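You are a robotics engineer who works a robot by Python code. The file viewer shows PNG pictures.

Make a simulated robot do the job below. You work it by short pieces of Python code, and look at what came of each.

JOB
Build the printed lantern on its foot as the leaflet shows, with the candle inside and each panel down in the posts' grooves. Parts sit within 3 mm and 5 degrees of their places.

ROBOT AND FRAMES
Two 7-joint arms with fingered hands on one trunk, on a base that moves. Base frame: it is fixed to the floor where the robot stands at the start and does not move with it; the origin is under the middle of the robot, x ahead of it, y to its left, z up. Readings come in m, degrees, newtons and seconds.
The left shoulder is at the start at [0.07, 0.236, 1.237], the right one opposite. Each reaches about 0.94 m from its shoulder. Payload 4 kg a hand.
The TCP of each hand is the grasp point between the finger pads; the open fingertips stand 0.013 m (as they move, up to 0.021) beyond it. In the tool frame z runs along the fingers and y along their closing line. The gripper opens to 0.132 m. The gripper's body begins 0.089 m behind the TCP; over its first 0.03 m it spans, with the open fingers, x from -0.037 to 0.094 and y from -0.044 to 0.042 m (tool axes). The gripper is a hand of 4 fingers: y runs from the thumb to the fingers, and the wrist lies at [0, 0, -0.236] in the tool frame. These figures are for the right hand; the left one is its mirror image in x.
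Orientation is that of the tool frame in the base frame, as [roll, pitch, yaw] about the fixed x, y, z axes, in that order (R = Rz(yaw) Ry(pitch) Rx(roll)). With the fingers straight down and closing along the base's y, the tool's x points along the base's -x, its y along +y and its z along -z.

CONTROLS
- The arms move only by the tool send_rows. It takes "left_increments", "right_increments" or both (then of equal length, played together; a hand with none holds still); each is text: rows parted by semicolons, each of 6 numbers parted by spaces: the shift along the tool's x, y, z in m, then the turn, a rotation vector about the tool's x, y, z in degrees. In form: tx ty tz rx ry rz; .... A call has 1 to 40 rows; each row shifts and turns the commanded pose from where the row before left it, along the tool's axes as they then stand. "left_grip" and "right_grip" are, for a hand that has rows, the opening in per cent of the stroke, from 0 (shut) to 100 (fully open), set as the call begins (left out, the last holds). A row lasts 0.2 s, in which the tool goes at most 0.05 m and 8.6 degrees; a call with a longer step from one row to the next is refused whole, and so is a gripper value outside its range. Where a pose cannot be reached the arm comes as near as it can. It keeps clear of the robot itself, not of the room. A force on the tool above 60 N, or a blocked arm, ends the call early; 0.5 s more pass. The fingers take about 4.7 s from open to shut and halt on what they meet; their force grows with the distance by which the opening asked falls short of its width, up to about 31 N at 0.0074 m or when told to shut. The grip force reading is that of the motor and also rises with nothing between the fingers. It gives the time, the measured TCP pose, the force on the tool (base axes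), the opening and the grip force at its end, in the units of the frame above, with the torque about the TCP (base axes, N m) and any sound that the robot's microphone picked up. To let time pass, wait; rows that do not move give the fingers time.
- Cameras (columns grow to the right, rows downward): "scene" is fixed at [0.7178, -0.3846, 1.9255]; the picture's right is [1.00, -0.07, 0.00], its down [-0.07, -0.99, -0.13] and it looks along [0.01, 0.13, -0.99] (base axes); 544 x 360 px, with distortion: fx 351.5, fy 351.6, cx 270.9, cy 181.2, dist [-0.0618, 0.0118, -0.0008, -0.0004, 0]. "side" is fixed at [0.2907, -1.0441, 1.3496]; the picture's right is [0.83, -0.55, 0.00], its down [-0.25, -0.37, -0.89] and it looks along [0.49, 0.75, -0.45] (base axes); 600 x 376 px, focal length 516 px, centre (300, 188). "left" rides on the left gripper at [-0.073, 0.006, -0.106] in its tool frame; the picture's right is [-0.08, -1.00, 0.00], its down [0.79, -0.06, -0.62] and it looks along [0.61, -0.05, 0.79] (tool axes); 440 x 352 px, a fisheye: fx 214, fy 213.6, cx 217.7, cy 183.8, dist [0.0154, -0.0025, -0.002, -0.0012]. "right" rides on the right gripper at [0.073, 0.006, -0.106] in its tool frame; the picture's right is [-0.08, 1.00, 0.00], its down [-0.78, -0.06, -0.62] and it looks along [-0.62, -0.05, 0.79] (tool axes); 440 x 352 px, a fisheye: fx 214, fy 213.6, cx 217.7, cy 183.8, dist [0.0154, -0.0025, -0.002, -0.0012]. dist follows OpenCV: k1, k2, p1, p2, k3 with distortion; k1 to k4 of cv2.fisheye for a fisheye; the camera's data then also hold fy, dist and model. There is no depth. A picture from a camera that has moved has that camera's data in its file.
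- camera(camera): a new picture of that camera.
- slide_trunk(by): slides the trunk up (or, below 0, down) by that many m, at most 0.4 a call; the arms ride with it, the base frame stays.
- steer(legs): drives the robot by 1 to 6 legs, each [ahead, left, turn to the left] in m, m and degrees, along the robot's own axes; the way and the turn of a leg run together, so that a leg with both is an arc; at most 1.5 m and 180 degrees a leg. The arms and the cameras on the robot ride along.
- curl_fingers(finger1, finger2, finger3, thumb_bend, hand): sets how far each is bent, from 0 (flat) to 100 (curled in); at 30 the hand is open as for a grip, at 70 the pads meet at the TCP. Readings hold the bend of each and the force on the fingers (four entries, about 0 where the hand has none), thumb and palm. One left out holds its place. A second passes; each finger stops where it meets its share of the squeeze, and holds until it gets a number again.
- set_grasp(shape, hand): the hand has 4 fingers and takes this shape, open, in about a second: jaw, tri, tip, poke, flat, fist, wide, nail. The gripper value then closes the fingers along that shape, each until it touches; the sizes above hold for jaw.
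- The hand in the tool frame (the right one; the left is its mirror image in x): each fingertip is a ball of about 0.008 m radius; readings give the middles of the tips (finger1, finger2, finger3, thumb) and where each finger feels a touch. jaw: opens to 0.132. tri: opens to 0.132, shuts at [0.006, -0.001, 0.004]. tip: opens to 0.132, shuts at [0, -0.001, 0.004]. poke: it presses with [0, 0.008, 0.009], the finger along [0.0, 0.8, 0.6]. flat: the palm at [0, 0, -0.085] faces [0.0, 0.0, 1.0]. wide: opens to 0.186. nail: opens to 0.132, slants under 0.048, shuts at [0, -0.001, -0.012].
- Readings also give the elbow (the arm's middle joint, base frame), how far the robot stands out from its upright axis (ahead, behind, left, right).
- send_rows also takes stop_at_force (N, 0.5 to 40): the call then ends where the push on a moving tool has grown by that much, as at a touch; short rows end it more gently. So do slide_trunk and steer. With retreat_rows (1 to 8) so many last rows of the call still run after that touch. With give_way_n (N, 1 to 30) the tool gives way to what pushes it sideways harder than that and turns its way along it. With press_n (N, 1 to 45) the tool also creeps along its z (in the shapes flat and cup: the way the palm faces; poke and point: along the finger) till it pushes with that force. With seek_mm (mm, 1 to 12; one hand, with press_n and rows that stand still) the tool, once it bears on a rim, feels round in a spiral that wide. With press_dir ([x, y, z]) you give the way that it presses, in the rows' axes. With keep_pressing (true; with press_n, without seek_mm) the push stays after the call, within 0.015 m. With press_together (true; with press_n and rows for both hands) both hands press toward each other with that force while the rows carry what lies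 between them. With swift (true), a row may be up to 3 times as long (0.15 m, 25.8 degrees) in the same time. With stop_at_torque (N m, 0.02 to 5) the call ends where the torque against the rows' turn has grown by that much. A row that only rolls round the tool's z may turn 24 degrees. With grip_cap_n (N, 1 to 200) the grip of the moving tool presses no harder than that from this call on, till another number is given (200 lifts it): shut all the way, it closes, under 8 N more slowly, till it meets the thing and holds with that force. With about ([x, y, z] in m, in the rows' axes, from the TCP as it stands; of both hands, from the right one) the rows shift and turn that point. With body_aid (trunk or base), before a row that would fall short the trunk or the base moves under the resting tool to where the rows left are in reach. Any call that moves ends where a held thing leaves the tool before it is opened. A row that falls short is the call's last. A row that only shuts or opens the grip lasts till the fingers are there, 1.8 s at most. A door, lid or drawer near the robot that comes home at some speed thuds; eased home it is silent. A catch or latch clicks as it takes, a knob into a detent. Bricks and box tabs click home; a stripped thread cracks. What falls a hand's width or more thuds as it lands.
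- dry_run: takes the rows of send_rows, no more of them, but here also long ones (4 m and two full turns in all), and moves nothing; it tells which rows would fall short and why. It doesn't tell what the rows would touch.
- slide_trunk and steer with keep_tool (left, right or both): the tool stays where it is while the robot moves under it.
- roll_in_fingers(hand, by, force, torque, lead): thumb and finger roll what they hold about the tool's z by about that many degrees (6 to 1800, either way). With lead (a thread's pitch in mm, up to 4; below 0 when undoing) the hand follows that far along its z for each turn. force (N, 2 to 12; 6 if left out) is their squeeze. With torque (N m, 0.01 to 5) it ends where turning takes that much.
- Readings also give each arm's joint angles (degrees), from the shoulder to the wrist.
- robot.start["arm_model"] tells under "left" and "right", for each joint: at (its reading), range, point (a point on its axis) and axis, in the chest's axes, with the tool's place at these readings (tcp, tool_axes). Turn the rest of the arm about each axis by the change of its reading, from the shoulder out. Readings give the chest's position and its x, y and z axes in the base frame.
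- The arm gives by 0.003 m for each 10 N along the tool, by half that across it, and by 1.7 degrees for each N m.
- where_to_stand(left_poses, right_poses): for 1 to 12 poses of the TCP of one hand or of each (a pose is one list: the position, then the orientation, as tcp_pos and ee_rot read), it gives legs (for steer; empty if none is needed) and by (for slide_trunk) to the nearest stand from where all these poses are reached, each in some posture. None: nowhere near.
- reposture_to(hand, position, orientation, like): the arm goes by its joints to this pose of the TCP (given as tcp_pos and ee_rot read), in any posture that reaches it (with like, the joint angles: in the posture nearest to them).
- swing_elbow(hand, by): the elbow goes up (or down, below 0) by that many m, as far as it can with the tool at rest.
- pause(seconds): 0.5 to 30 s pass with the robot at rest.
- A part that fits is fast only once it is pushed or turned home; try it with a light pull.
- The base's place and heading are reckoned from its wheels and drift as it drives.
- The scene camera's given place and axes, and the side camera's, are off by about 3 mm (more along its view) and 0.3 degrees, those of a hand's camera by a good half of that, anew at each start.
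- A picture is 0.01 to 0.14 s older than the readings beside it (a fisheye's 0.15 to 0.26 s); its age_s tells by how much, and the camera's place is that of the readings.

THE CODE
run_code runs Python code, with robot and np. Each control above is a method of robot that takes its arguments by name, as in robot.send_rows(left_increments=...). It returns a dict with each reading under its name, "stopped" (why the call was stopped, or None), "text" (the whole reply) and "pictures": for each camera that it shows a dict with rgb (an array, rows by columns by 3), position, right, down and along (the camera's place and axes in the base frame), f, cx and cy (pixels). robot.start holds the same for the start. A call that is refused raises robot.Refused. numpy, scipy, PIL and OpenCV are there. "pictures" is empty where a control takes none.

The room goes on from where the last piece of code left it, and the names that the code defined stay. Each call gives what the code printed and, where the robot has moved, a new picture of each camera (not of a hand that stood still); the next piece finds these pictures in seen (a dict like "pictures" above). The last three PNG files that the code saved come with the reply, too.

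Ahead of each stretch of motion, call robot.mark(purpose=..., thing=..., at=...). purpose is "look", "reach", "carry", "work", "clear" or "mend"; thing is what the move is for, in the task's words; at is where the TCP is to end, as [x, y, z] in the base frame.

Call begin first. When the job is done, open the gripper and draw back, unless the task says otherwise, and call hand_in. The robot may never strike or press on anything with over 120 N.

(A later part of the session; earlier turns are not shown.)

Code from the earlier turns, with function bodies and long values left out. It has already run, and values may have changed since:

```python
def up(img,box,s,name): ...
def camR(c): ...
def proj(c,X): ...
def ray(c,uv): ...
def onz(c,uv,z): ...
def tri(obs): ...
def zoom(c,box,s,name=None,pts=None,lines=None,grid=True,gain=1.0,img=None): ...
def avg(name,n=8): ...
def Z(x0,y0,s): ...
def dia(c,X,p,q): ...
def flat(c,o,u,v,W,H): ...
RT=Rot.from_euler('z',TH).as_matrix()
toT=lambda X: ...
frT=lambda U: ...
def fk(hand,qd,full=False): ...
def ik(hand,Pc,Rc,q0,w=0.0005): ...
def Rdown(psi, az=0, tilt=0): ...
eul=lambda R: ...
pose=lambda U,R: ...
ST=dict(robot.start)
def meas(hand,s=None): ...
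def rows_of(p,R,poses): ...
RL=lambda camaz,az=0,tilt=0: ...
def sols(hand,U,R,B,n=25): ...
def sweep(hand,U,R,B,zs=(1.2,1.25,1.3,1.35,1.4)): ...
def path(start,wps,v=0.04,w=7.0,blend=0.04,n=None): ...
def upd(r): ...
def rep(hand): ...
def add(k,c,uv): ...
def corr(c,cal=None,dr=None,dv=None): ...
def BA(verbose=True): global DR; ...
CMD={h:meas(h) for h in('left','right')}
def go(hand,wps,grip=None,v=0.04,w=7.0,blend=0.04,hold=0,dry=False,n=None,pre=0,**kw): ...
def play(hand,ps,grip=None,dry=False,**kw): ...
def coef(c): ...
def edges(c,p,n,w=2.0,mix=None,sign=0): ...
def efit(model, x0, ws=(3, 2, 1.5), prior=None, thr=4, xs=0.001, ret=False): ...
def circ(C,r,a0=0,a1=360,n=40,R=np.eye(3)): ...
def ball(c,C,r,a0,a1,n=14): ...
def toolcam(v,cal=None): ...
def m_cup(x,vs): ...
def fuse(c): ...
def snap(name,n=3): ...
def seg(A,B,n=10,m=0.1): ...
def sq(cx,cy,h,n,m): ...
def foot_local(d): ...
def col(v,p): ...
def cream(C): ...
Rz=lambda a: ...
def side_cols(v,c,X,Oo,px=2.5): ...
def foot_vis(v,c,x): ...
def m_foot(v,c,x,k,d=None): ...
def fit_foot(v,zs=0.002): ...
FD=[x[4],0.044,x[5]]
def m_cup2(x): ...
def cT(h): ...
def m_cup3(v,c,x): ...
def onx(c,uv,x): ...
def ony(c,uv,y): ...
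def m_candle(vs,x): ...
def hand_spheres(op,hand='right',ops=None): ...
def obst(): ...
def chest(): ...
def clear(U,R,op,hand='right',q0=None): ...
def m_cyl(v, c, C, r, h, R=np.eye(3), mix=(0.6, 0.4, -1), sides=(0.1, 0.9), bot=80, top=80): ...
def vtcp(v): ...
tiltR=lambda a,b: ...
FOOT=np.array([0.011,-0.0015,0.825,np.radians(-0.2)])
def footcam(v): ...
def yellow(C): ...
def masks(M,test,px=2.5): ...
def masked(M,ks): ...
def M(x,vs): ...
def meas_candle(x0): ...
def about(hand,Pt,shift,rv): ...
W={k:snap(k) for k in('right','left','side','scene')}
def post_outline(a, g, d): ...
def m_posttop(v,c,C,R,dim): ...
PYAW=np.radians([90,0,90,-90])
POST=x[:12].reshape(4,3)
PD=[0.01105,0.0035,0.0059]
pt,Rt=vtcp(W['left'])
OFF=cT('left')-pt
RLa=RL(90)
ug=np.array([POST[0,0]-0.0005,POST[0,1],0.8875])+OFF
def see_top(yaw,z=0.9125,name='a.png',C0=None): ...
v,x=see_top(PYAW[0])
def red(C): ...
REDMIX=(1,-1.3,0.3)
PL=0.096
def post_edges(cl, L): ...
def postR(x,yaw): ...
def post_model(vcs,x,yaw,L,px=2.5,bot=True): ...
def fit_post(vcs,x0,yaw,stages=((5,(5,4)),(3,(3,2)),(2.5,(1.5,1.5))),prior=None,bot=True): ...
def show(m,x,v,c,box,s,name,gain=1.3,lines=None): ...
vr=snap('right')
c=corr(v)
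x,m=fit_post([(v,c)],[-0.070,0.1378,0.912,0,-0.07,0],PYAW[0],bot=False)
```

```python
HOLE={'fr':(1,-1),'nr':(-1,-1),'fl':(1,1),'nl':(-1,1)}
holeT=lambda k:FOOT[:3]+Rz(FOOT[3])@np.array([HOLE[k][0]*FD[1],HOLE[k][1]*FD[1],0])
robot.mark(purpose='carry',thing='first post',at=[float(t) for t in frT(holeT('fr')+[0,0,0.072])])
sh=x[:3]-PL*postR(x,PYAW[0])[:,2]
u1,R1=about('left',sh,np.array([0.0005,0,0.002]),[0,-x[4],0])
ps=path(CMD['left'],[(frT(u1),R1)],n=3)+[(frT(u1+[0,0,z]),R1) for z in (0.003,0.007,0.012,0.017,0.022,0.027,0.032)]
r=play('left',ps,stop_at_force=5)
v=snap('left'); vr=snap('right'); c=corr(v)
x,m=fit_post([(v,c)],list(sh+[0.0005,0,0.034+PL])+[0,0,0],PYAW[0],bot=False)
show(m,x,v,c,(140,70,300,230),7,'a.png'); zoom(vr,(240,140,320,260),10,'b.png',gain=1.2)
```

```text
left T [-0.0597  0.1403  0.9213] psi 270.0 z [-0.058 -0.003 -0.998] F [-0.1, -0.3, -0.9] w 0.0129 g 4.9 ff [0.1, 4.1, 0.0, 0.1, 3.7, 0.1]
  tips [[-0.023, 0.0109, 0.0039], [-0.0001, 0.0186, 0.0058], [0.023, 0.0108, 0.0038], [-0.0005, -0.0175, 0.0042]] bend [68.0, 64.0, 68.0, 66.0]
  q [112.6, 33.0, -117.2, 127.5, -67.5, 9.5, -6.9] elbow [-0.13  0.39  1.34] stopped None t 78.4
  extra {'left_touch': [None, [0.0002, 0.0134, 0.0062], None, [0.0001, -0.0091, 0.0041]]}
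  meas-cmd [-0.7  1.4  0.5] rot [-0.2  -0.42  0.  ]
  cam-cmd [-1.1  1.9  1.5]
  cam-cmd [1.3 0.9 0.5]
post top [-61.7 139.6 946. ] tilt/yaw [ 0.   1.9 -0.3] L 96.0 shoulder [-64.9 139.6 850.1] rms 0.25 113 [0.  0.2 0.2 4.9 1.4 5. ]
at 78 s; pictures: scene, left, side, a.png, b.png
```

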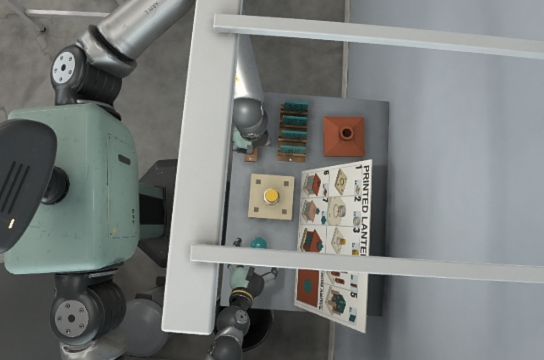

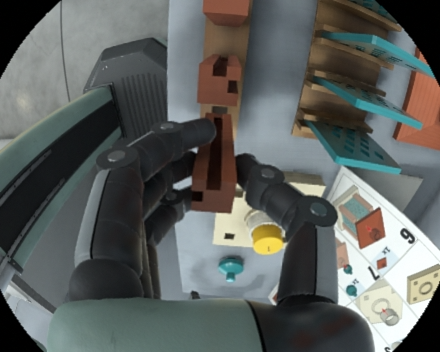

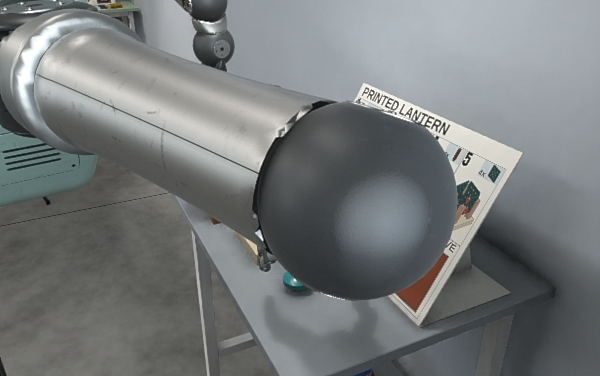

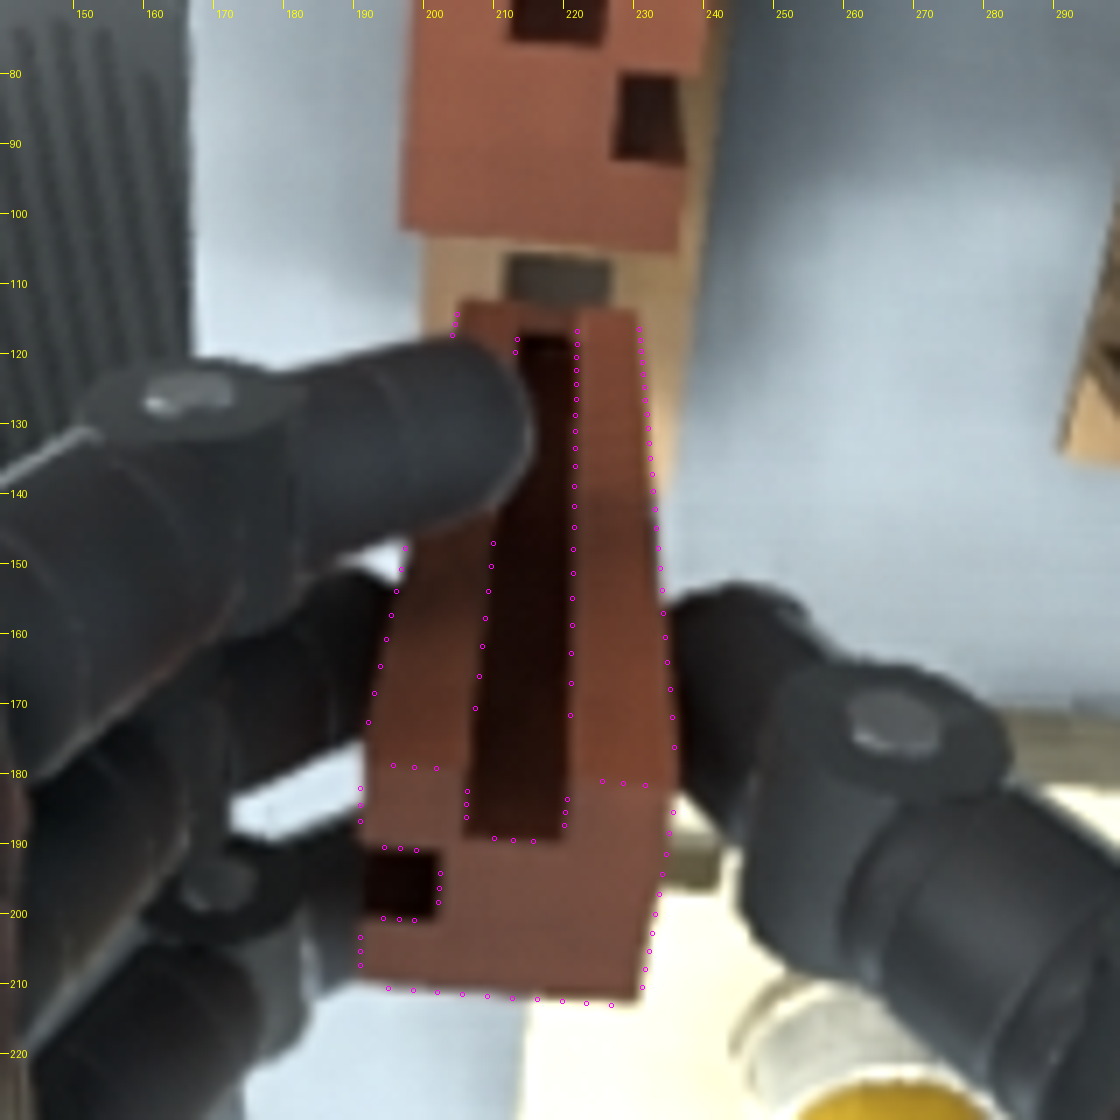

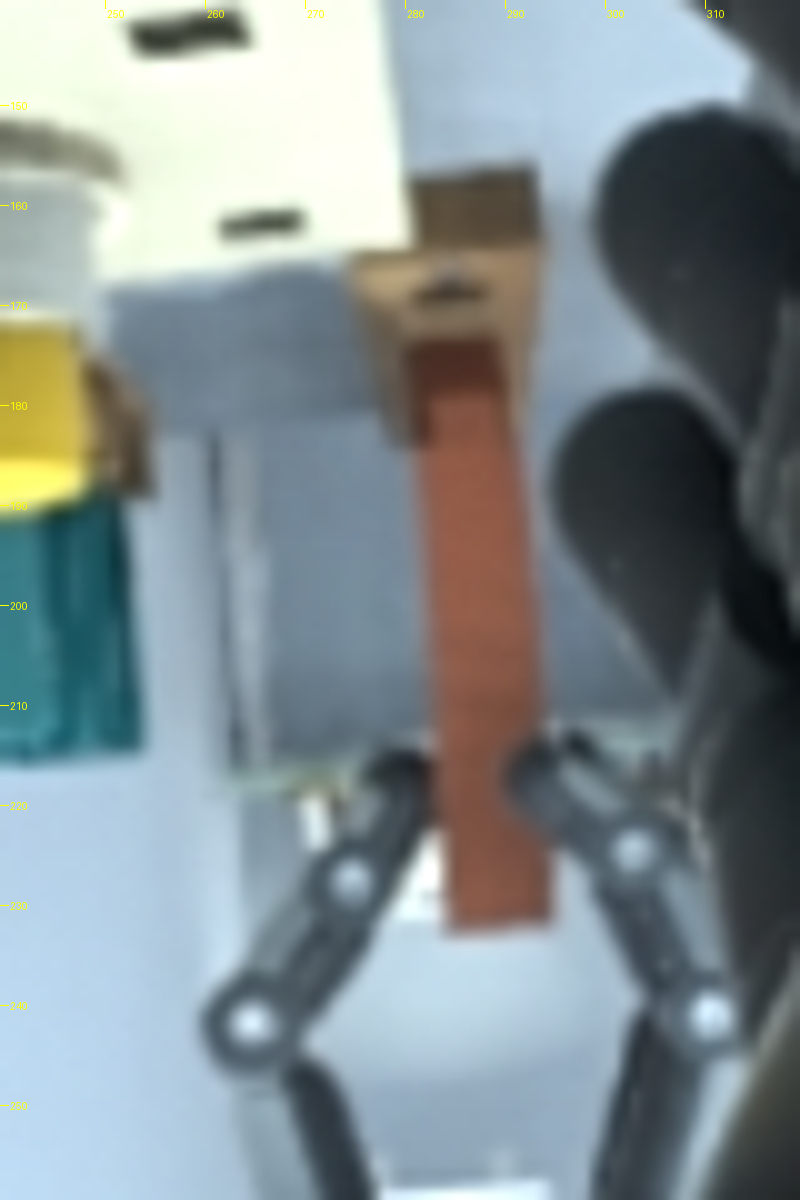

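```python
TEN=0.013
def carry_target(v,x,yaw,hole,dyaw=0,gap=0.006):
    pt,Rt=vtcp(v); R=postR(x,yaw); sh=x[:3]-PL*R[:,2]
    D=Rz(yaw+dyaw+FOOT[3])@R.T
    return holeT(hole)+[0,0,TEN+gap]+D@(pt-sh)+0.5*(cT('left')-pt), RT@D@RT.T@CMD['left'][1]
uh,Rh=carry_target(v,x,PYAW[0],'fr'); u0=cT('left'); print(uh)
r=go('left',[([u0[0]+0.004,u0[1]-0.012,0.988],Rh),([uh[0],uh[1],0.988],Rh),(uh,Rh)],v=0.028,blend=0.02)
def hover_fit(hole,yaw,z=TEN+0.006,x0=None,freeL=False):
    vl,vr=snap('left'),snap('right'); cl,cr=footcam(vl),footcam(vr); h=np.array(list(HOLE[hole])+[0])*FD[1]
    if x0 is None:
        pt,Rt=vtcp(vl); x0=list(Rz(vl['foot'][3]).T@(pt+Rt@INHAND-vl['foot'][:3]))+[0,0,0]
    x,m=fit_post([(vl,cl)],x0,yaw,bot=False)
    x,m=fit_post([(vl,cl),(vr,cr)],list(x)+([PL] if freeL else []),yaw,stages=((3,(3,2)),(2.5,(1.5,1.5))))
    L=x[6] if freeL else PL; R=postR(x,yaw); tip=x[:3]-(L+TEN)*R[:,2]; print('TIP - hole',((tip-h)*1e3).round(1))
    s_=0.0067; ten=[(np.array([[-s_,-s_,z],[s_,-s_,z],[s_,s_,z],[-s_,s_,z],[-s_,-s_,z]]))@R.T+x[:3] for z in(-L-TEN,)]
    show(m,x,vl,cl,(160,80,280,230),7,'a.png'); p=proj(cr,h)[0]; show(m,x,vr,cr,(p[0]-35,p[1]-15,p[0]+35,p[1]+105),10,'b.png',gain=1.1)
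    return vl,vr,x,tip-h
pt,Rt=vtcp(v); INHAND=(x[:3]-pt)@Rt
vl,vr,x,err=hover_fit('fr',PYAW[0],freeL=True)
```

```text
[ 0.05803666 -0.04557658  0.91544966]
left T [ 0.0584 -0.0454  0.9161] psi 270.1 z [-0.031 -0.004 -1.   ] F [0.9, 0.2, 0.3] w 0.0134 g 5.6 ff [0.0, 5.0, 0.1, 0.1, 4.4, 0.0]
  tips [[-0.0233, 0.0124, 0.004], [-0.0001, 0.0186, 0.0058], [0.0233, 0.0122, 0.0041], [-0.0005, -0.0175, 0.0042]] bend [68.0, 64.0, 68.0, 66.0]
  q [108.0, -0.9, -114.3, 90.4, -65.1, 19.3, -6.7] elbow [-0.06  0.2   1.33] stopped None t 82.4
  extra {'left_touch': [None, [-0.0007, 0.0121, 0.0052], None, [-0.0006, -0.0104, 0.004]]}
  meas-cmd [0.4 0.2 0.7] rot [-0.17  0.01  0.01]
  cam-cmd [-1.4  0.7  0.2]
  cam-cmd [1.3 0.1 0.9]
foot [ 1.020e-02 -7.000e-04  8.246e-01] yaw -0.07 rms 0.16 145 [0.04 0.05 0.1  0.7 ]
foot [1.060e-02 6.000e-04 8.244e-01] yaw 0.04 rms 0.21 135 [0.08 0.45 0.17 1.58]
post top [ 45.5 -45.  115.6] tilt/yaw [ 0.2  1.1 -0.3] L 96.0 shoulder [ 43.7 -44.8  19.6] rms 0.22 115 [0.  0.2 0.2 4.8 1.4 4.9]
post top [ 45.5 -45.  115.7] tilt/yaw [-0.1  1.1 -0.1] L 97.9 shoulder [ 43.7 -45.1  17.8] rms 0.23 163 [0.  0.1 0.1 2.8 0.9 4.4 0.8]
TIP - hole [-0.5 -1.2  4.8]
at 82 s; pictures: scene, left, side, a.png, b.png
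```

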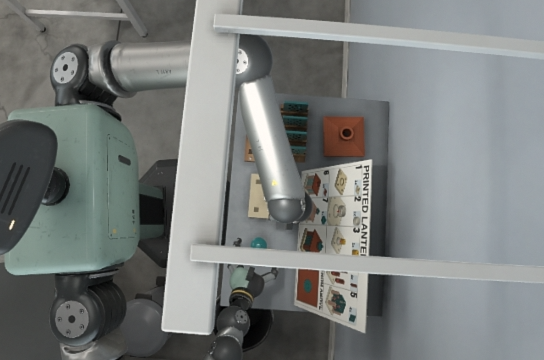

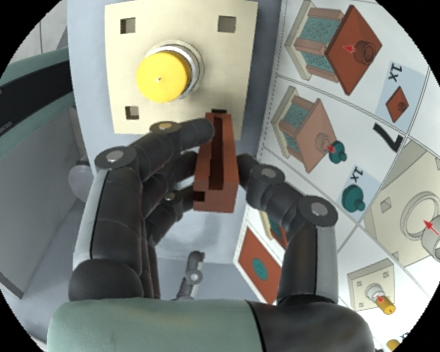

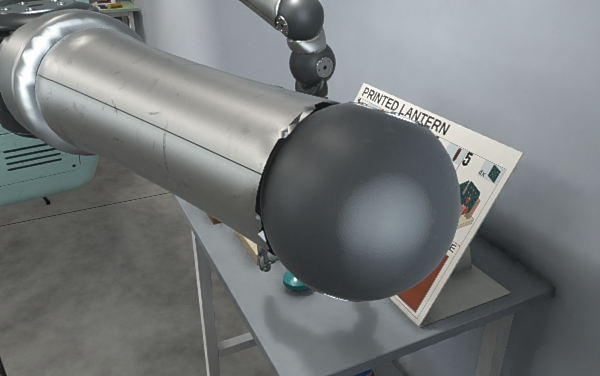

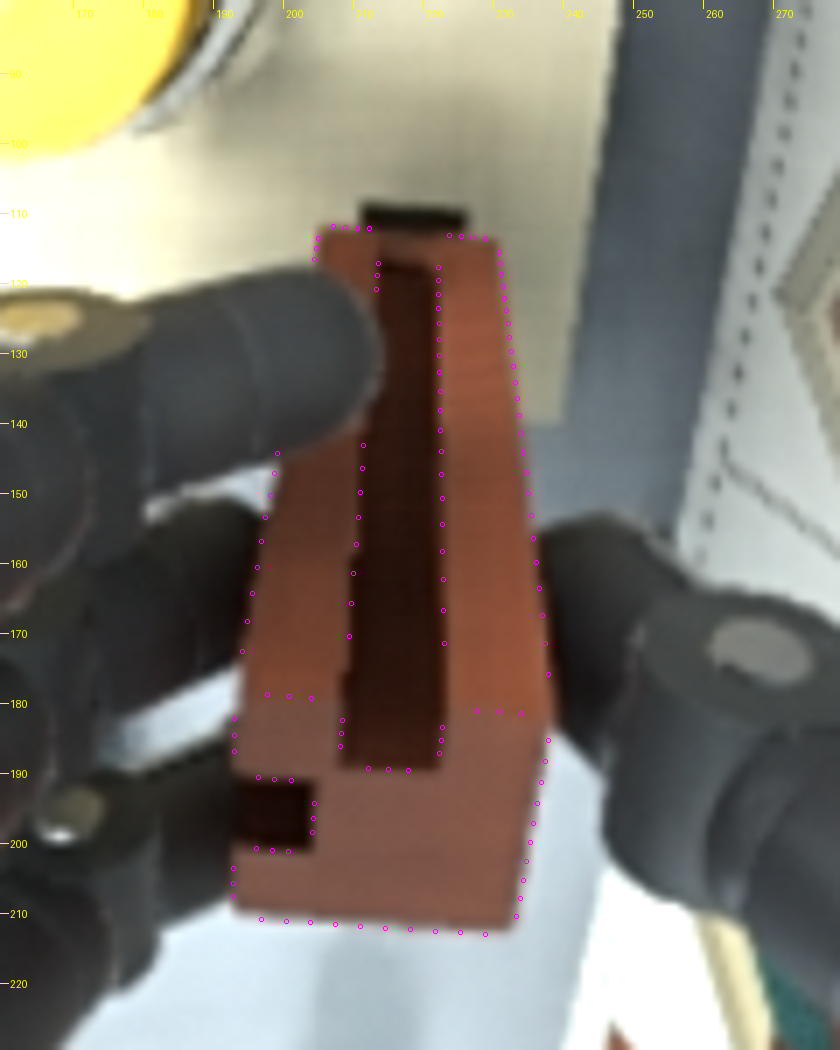

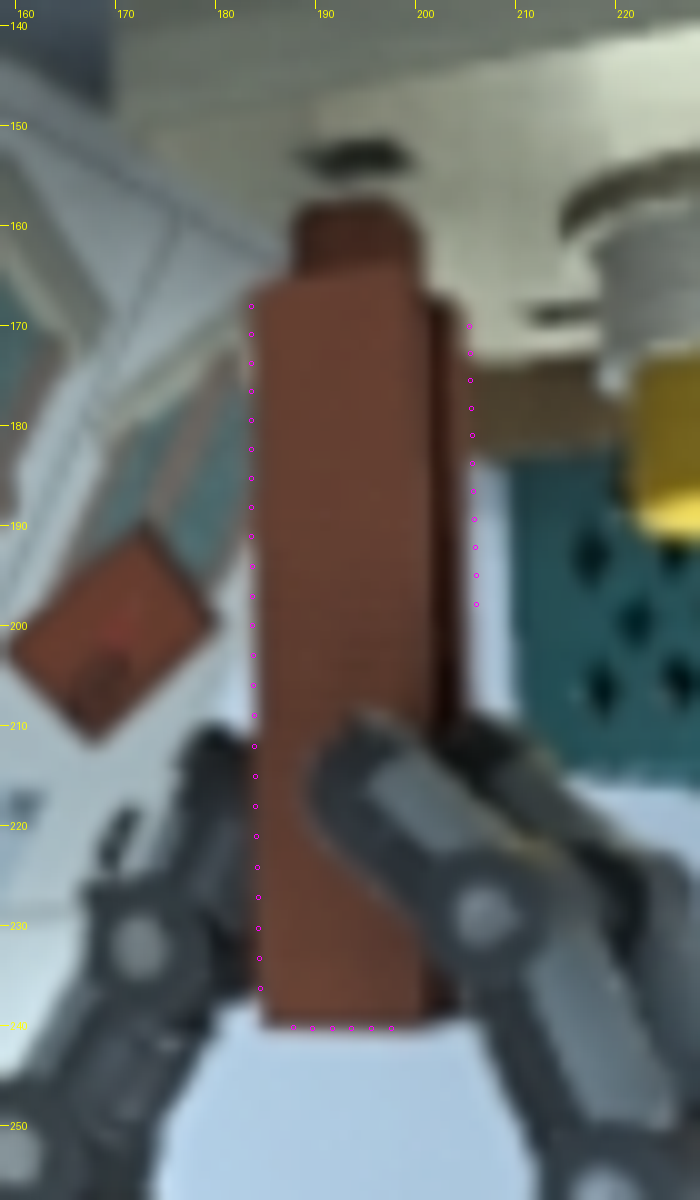

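```python
cr=vr['fc']; print('shoulder',ony(cr,[(193,165.0)],x[1]-0.011).round(4),'tip',ony(cr,[(193,157.5)],x[1]-0.0062).round(4),'top',ony(cr,[(193,240.2)],x[1]-0.011).round(4))
PL=0.097
def insert_post(vl,x,err,yaw,extra=0.003,F=2.0):
    R=postR(x,yaw); tip=vl['foot'][:3]+x[:3]-(PL+TEN)*R[:,2]
    u1,R1=about('left',tip+(cT('left')-vtcp(vl)[0]),np.array([-err[0],-err[1],-0.001]),-x[3:6])
    tot=err[2]+TEN-0.001+extra; zs=np.interp(np.arange(1,11),[0,2,3,7,10],[0,0.002,0.0045,tot-0.005,tot])
    ps=path(CMD['left'],[(frT(u1),R1)],n=3)+[(frT(u1-[0,0,z]),R1) for z in zs]
    z0=ST['left_tcp_pos'][2]; r=play('left',ps,stop_at_force=F); print('went down %.1f of %.1f mm'%((z0-ST['left_tcp_pos'][2])*1e3,(err[2]+TEN)*1e3))
err[1]+=0.0002
pt,Rt=vtcp(vl); INHAND=(vl['foot'][:3]+x[:3]-pt)@Rt
insert_post(vl,x,err,PYAW[0])
vl,vr,x,err=hover_fit('fr',PYAW[0])
```

```text
shoulder [[ 0.0413 -0.056   0.0202]] tip [[ 0.0432 -0.0512  0.0081]] top [[ 0.0451 -0.056   0.1156]]
left T [ 0.056 -0.044  0.909] psi 270.4 z [-0.014 -0.    -1.   ] F [-0.3, -0.4, -0.4] w 0.0132 g 6.8 ff [0.1, 5.5, 0.0, 0.1, 5.0, 0.2]
  tips [[-0.023, 0.0115, 0.0043], [-0.0003, 0.0169, 0.0059], [0.0225, 0.0114, 0.0036], [-0.0005, -0.0175, 0.0042]] bend [69.0, 64.0, 69.0, 66.0]
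  q [107.3, -0.7, -114.7, 91.3, -64.7, 17.3, -5.8] elbow [-0.06  0.2   1.32] stopped stopped in row 9 (left hand): the force on the tool changed by as much as was asked; the commanded pose now lies on the row's line, as far along as the tool got t 84.7
  extra {'left_touch': [None, [0.0004, 0.0122, 0.0059], None, [0.0, -0.0098, 0.0046]], 'stopped in row 9 (left hand)': "the force on the tool changed by as much as was asked; the commanded pose now lies on the row's line, as far along as the tool got"}
  meas-cmd [-1.   0.7 14.3] rot [-0.05  0.08  0.17]
  CMD reset
went down 7.1 of 17.8 mm
  cam-cmd [ 1.1  0.5 -0.1]
  cam-cmd [1.3 0.1 0.8]
foot [ 0.0099 -0.0018  0.8255] yaw -0.08 rms 0.15 140 [0.04 0.05 0.1  0.7 ]
foot [1.060e-02 8.000e-04 8.244e-01] yaw 0.09 rms 0.23 129 [0.08 0.52 0.2  1.6 ]
post top [ 44.6 -42.6 108. ] tilt/yaw [ 0.8  0.3 -0.3] L 97.0 shoulder [ 44.2 -41.3  11. ] rms 0.20 114 [0.  0.2 0.2 4.7 1.4 4.9]
post top [ 44.6 -42.7 107.9] tilt/yaw [0.4 0.1 0.2] L 97.0 shoulder [ 44.5 -42.1  10.9] rms 0.26 162 [0.  0.1 0.2 1.6 1.  4.2]
TIP - hole [ 0.5  2.  -2.1]
at 85 s; pictures: scene, left, side, a.png, b.png
```

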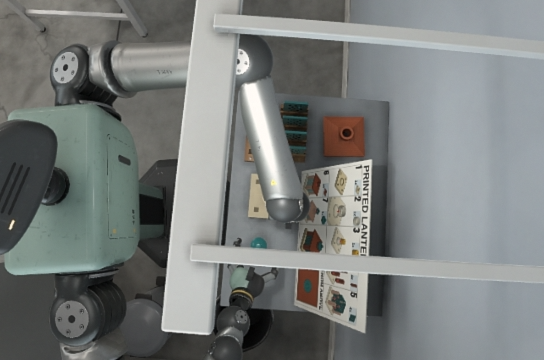

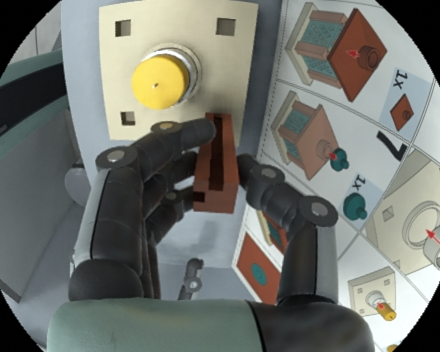

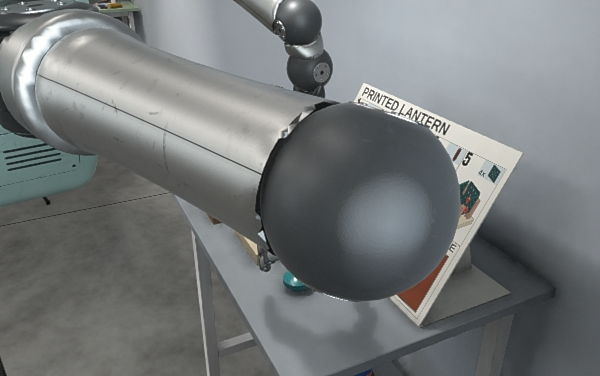

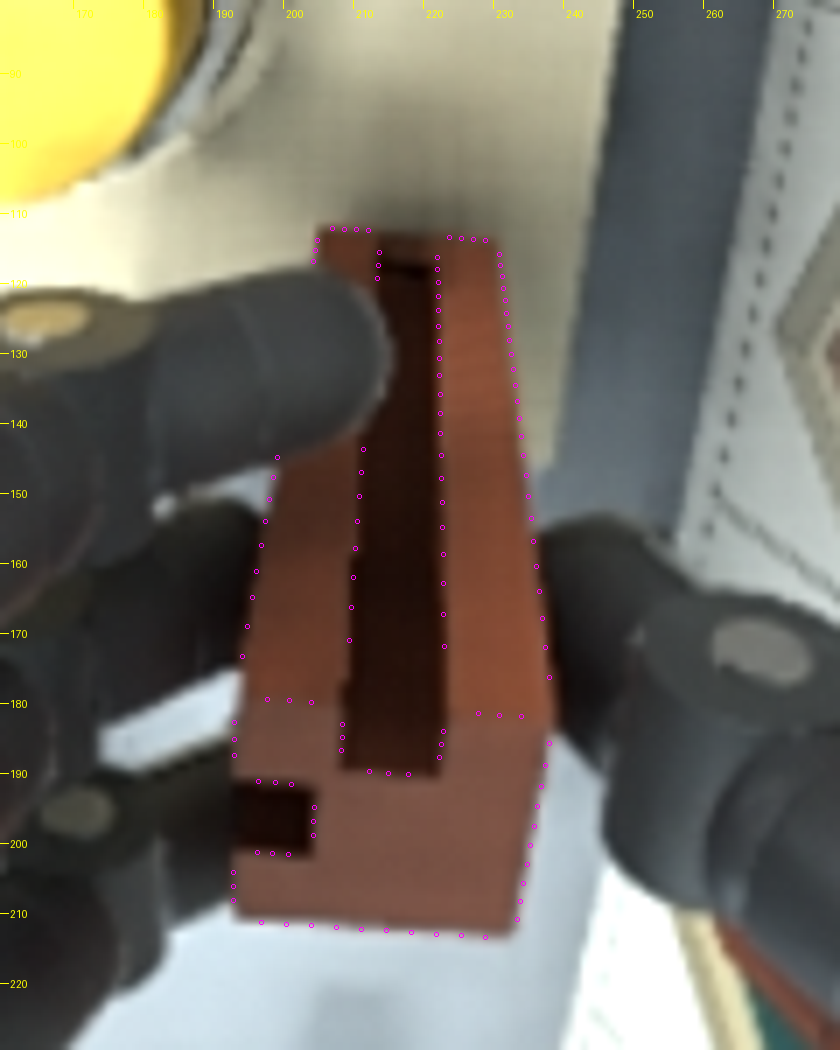

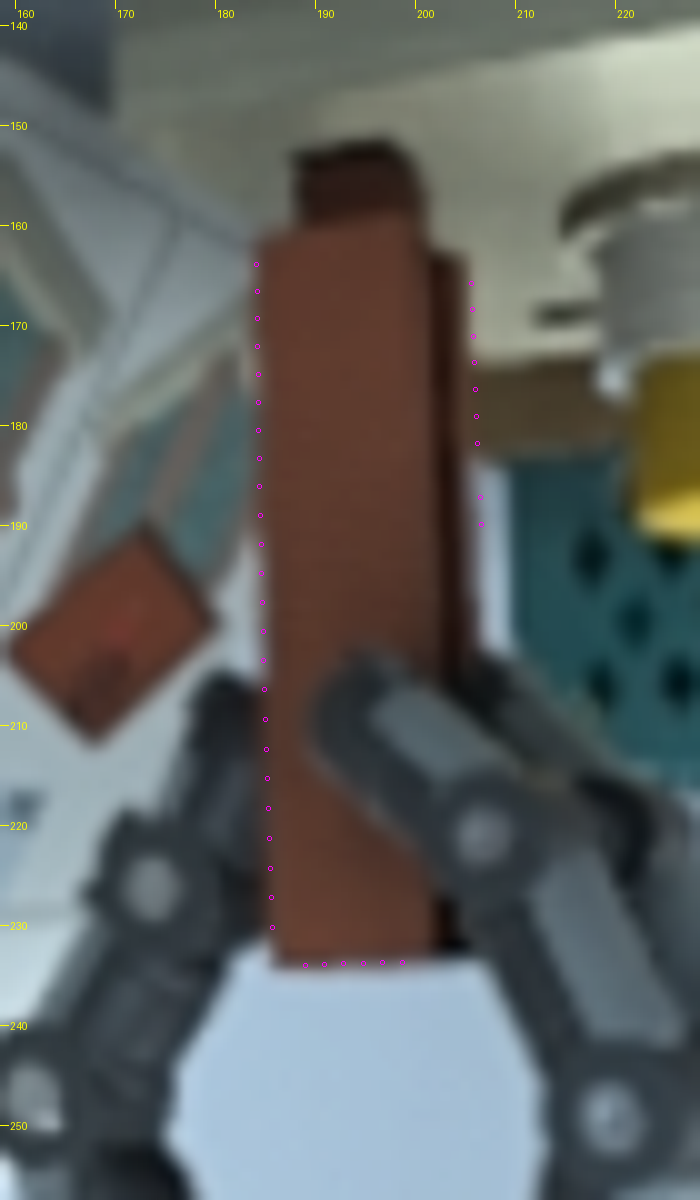

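```python
PL=0.0978; TEN=0.0102
def nudge(vl,x,err,yaw,dz=0.0,rot=True,n=3):
    R=postR(x,yaw); tip=vl['foot'][:3]+x[:3]-(PL+TEN)*R[:,2]
    u1,R1=about('left',tip+(cT('left')-vtcp(vl)[0]),np.array([-err[0],-err[1],dz]),-x[3:6]*rot)
    return play('left',path(CMD['left'],[(frT(u1),R1)],n=n))
nudge(vl,x,[0.0005,0.0016],PYAW[0],0.0003,rot=False)
vl,vr,x,err=hover_fit('fr',PYAW[0])
```

```text
left T [ 0.0561 -0.045   0.9094] psi 270.4 z [-0.014 -0.    -1.   ] F [0.0, -1.0, -1.4] w 0.013 g 3.3 ff [0.0, 4.2, 0.1, 0.0, 3.7, 0.0]
  tips [[-0.0231, 0.0121, 0.004], [-0.0008, 0.0185, 0.0058], [0.0231, 0.0124, 0.0045], [-0.0005, -0.0175, 0.0042]] bend [68.0, 64.0, 68.0, 66.0]
  q [107.4, -0.8, -114.5, 91.4, -64.8, 17.3, -5.6] elbow [-0.06  0.2   1.33] stopped None t 85.6
  extra {'left_touch': [None, [0.0, 0.0119, 0.006], None, [-0.0001, -0.0099, 0.0037]]}
  meas-cmd [0.6 0.6 0.1] rot [-0.05  0.08  0.17]
  cam-cmd [0.7 1.3 0.9]
  cam-cmd [1.2 0.2 0.9]
foot [ 0.0103 -0.0017  0.8258] yaw -0.06 rms 0.16 139 [0.04 0.05 0.1  0.7 ]
foot [1.070e-02 4.000e-04 8.245e-01] yaw 0.09 rms 0.24 128 [0.08 0.5  0.19 1.59]
post top [ 43.6 -43.8 107.8] tilt/yaw [ 1.1 -0.2 -0. ] L 97.8 shoulder [ 43.9 -42.   10.1] rms 0.25 116 [0.  0.2 0.2 4.7 1.3 4.9]
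post top [ 43.6 -43.7 108. ] tilt/yaw [ 0.9 -0.2  0.2] L 97.8 shoulder [ 44.  -42.2  10.2] rms 0.28 166 [0.  0.1 0.1 1.5 0.9 4.5]
TIP - hole [0.  1.9 0. ]
at 86 s; pictures: scene, side, a.png, b.png
```

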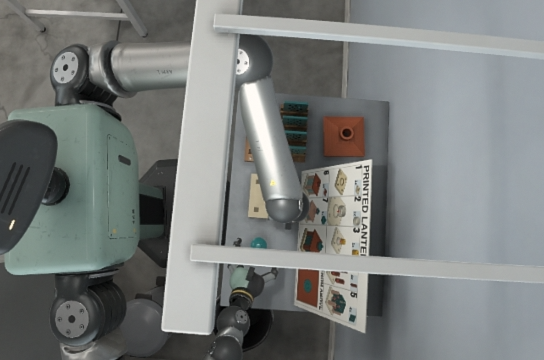

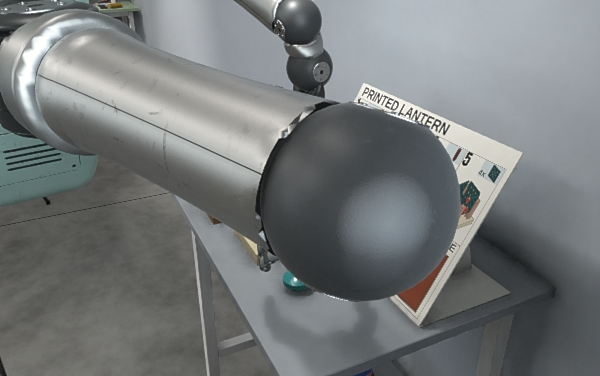

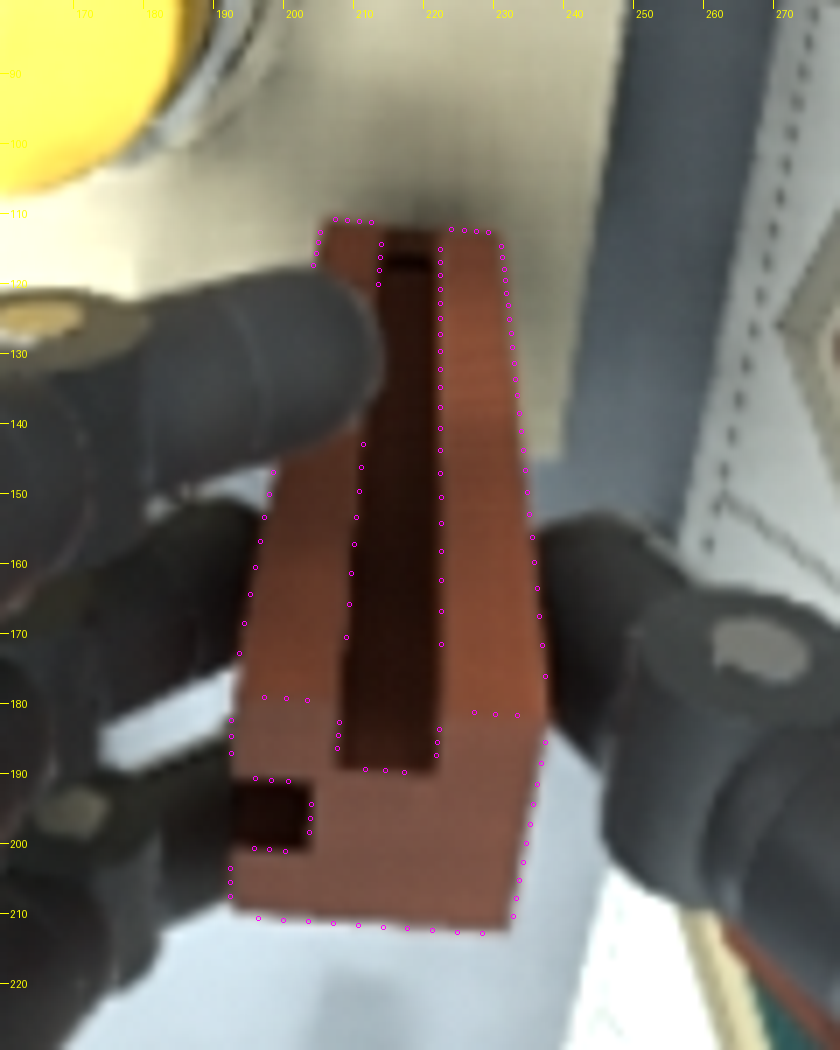

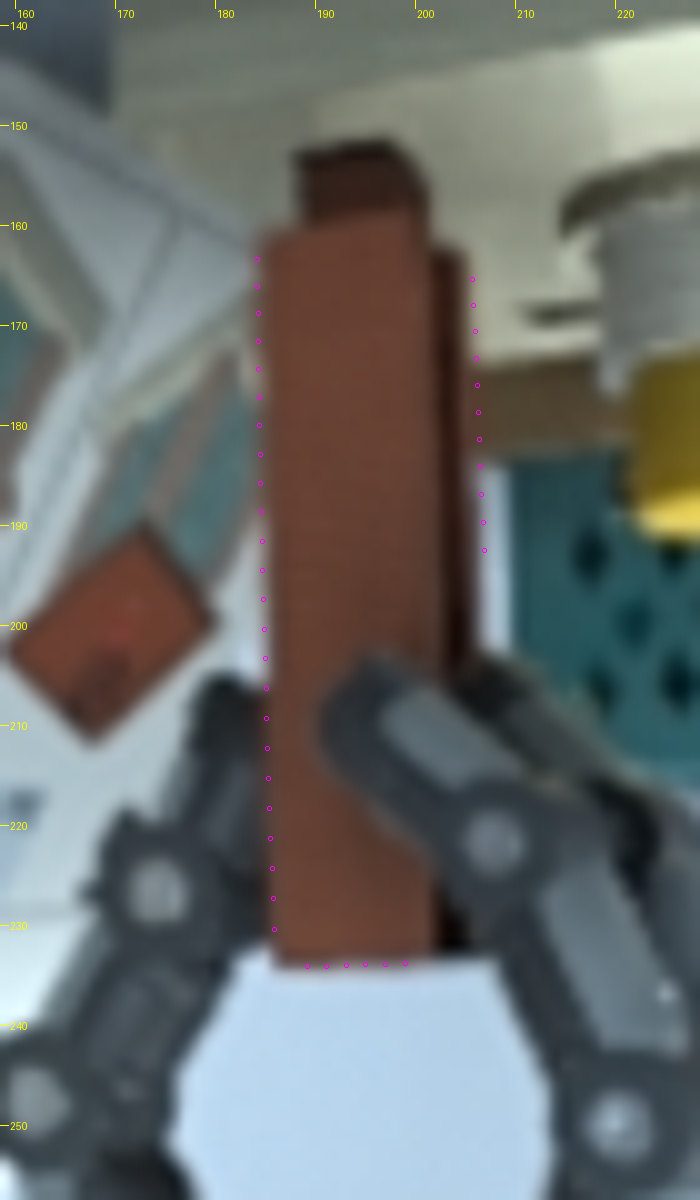

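```python
nudge(vl,x,[0.0,0.0008],PYAW[0],0.0013,rot=False)
vl,vr,x,err=hover_fit('fr',PYAW[0])
```

```text
left T [ 0.055  -0.0463  0.9099] psi 270.4 z [-0.014 -0.    -1.   ] F [0.5, -0.4, -0.3] w 0.0131 g 5.6 ff [0.0, 4.5, 0.0, 0.1, 4.0, 0.0]
  tips [[-0.0231, 0.0121, 0.004], [-0.0008, 0.0185, 0.0058], [0.0231, 0.0124, 0.0045], [-0.0005, -0.0175, 0.0042]] bend [68.0, 64.0, 68.0, 66.0]
  q [107.4, -1.0, -114.4, 91.3, -64.9, 17.4, -5.5] elbow [-0.06  0.2   1.33] stopped None t 86.7
  extra {'left_touch': [None, [0.0001, 0.0133, 0.0065], None, [0.0005, -0.0094, 0.0034]]}
  meas-cmd [-0.5  0.1 -0.7] rot [-0.05  0.08  0.17]
  cam-cmd [0.4 0.6 0.6]
  cam-cmd [1.3 0.1 0.9]
foot [ 0.0102 -0.002   0.8251] yaw -0.05 rms 0.15 141 [0.04 0.05 0.1  0.69]
foot [1.070e-02 2.000e-04 8.246e-01] yaw 0.11 rms 0.24 131 [0.08 0.46 0.17 1.56]
post top [ 43.6 -44.9 109.1] tilt/yaw [0.3 0.5 0.4] L 97.8 shoulder [ 42.8 -44.4  11.3] rms 0.21 116 [0.  0.2 0.2 4.9 1.5 5.1]
post top [ 43.7 -44.7 109.3] tilt/yaw [0.2 0.5 0.7] L 97.8 shoulder [ 42.8 -44.3  11.6] rms 0.25 166 [0.  0.1 0.1 1.5 0.9 4.4]
TIP - hole [-1.3 -0.3  1.4]
at 87 s; pictures: scene, side, a.png, b.png
```

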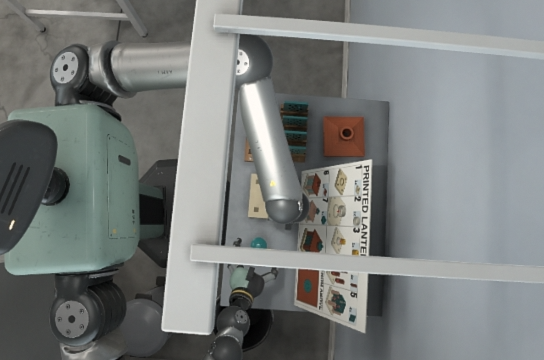

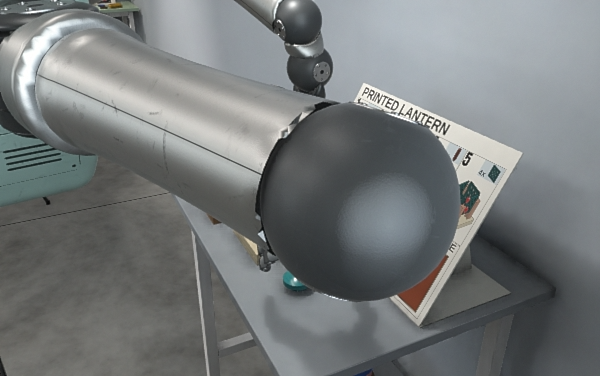

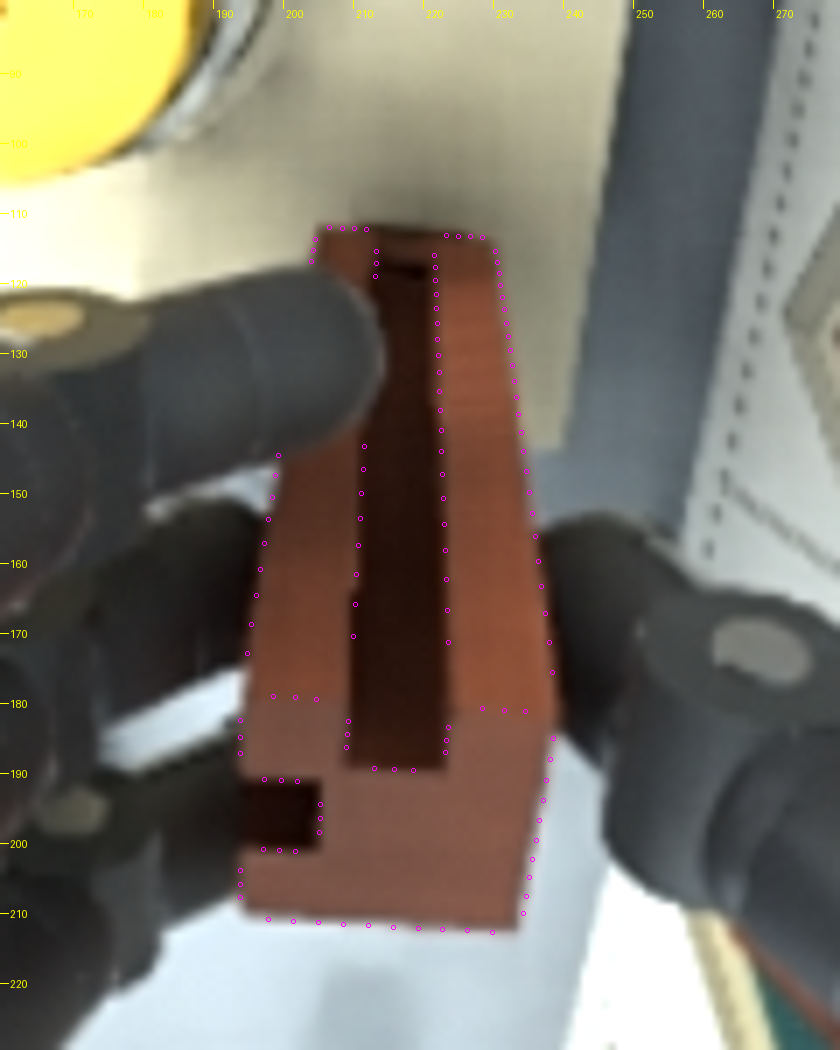

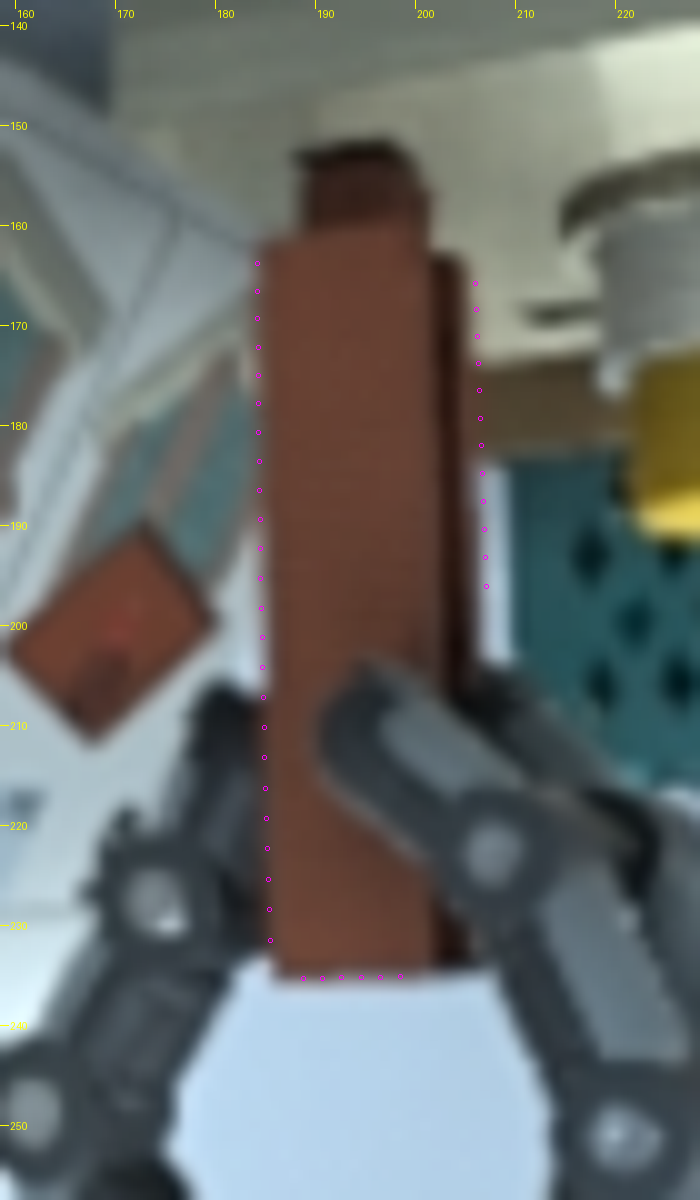

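```python
def insert_post(vl,x,err,yaw,extra=0.003,F=2.0,rot=True):
    R=postR(x,yaw); tip=vl['foot'][:3]+x[:3]-(PL+TEN)*R[:,2]; dz=max(0,err[2]-0.002)*0.6
    u1,R1=about('left',tip+(cT('left')-vtcp(vl)[0]),np.array([-err[0],-err[1],-dz]),-x[3:6]*rot)
    tot=err[2]+0.012-dz+extra; zs=np.interp(np.arange(1,10),[0,2,3,6,9],[0,0.002,0.004,tot-0.005,tot])
    ps=path(CMD['left'],[(frT(u1),R1)],n=3)+[(frT(u1-[0,0,z]),R1) for z in zs]
    z0=ST['left_tcp_pos'][2]; r=play('left',ps,stop_at_force=F); print('went down %.1f of %.1f mm'%((z0-ST['left_tcp_pos'][2])*1e3,(err[2]+0.012)*1e3))
insert_post(vl,x,[-0.0012,-0.0001,err[2]],PYAW[0],rot=False)
vl,vr,x,err=hover_fit('fr',PYAW[0])
```

```text
left T [ 0.0565 -0.0464  0.8961] psi 270.4 z [-0.014 -0.    -1.   ] F [0.1, 1.2, -1.7] w 0.0132 g 7.8 ff [0.0, 6.3, 0.0, 0.0, 5.3, 0.1]
  tips [[-0.0238, 0.0106, 0.0049], [-0.0008, 0.0185, 0.0058], [0.0227, 0.0108, 0.0039], [-0.0005, -0.0175, 0.0042]] bend [68.0, 64.0, 68.0, 66.0]
  q [106.0, -1.4, -115.3, 90.3, -64.2, 16.4, -6.0] elbow [-0.05  0.2   1.32] stopped stopped in row 12 (left hand): the force on the tool changed by as much as was asked; the commanded pose now lies on the row's line, as far along as the tool got t 89.7
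  extra {'left_touch': [None, [0.0004, 0.0127, 0.0063], None, [-0.0002, -0.0084, 0.0036]], 'stopped in row 12 (left hand)': "the force on the tool changed by as much as was asked; the commanded pose now lies on the row's line, as far along as the tool got"}
  meas-cmd [-0.2 -0.1  1.9] rot [-0.05  0.08  0.17]
  CMD reset
went down 13.8 of 13.4 mm
  cam-cmd [-0.2 -1.2  1.1]
  cam-cmd [1.3 0.1 0.8]
foot [ 0.0091 -0.0026  0.8249] yaw -0.06 rms 0.14 130 [0.04 0.05 0.09 0.7 ]
foot [0.0106 0.0023 0.8236] yaw -0.17 rms 0.23 125 [0.09 0.53 0.2  1.75]
post top [ 45.5 -44.6  96.4] tilt/yaw [ 0.3  0.6 -0.1] L 97.8 shoulder [ 44.4 -44.   -1.4] rms 0.23 109 [0.  0.2 0.2 5.4 1.8 5.4]
post top [ 45.5 -44.8  96.1] tilt/yaw [-0.4  0.2  1. ] L 97.8 shoulder [ 45.2 -45.4  -1.7] rms 0.38 167 [0.  0.2 0.2 1.9 1.1 5.1]
TIP - hole [  1.1  -1.5 -11.9]
at 90 s; pictures: scene, left, side, a.png, b.png
```

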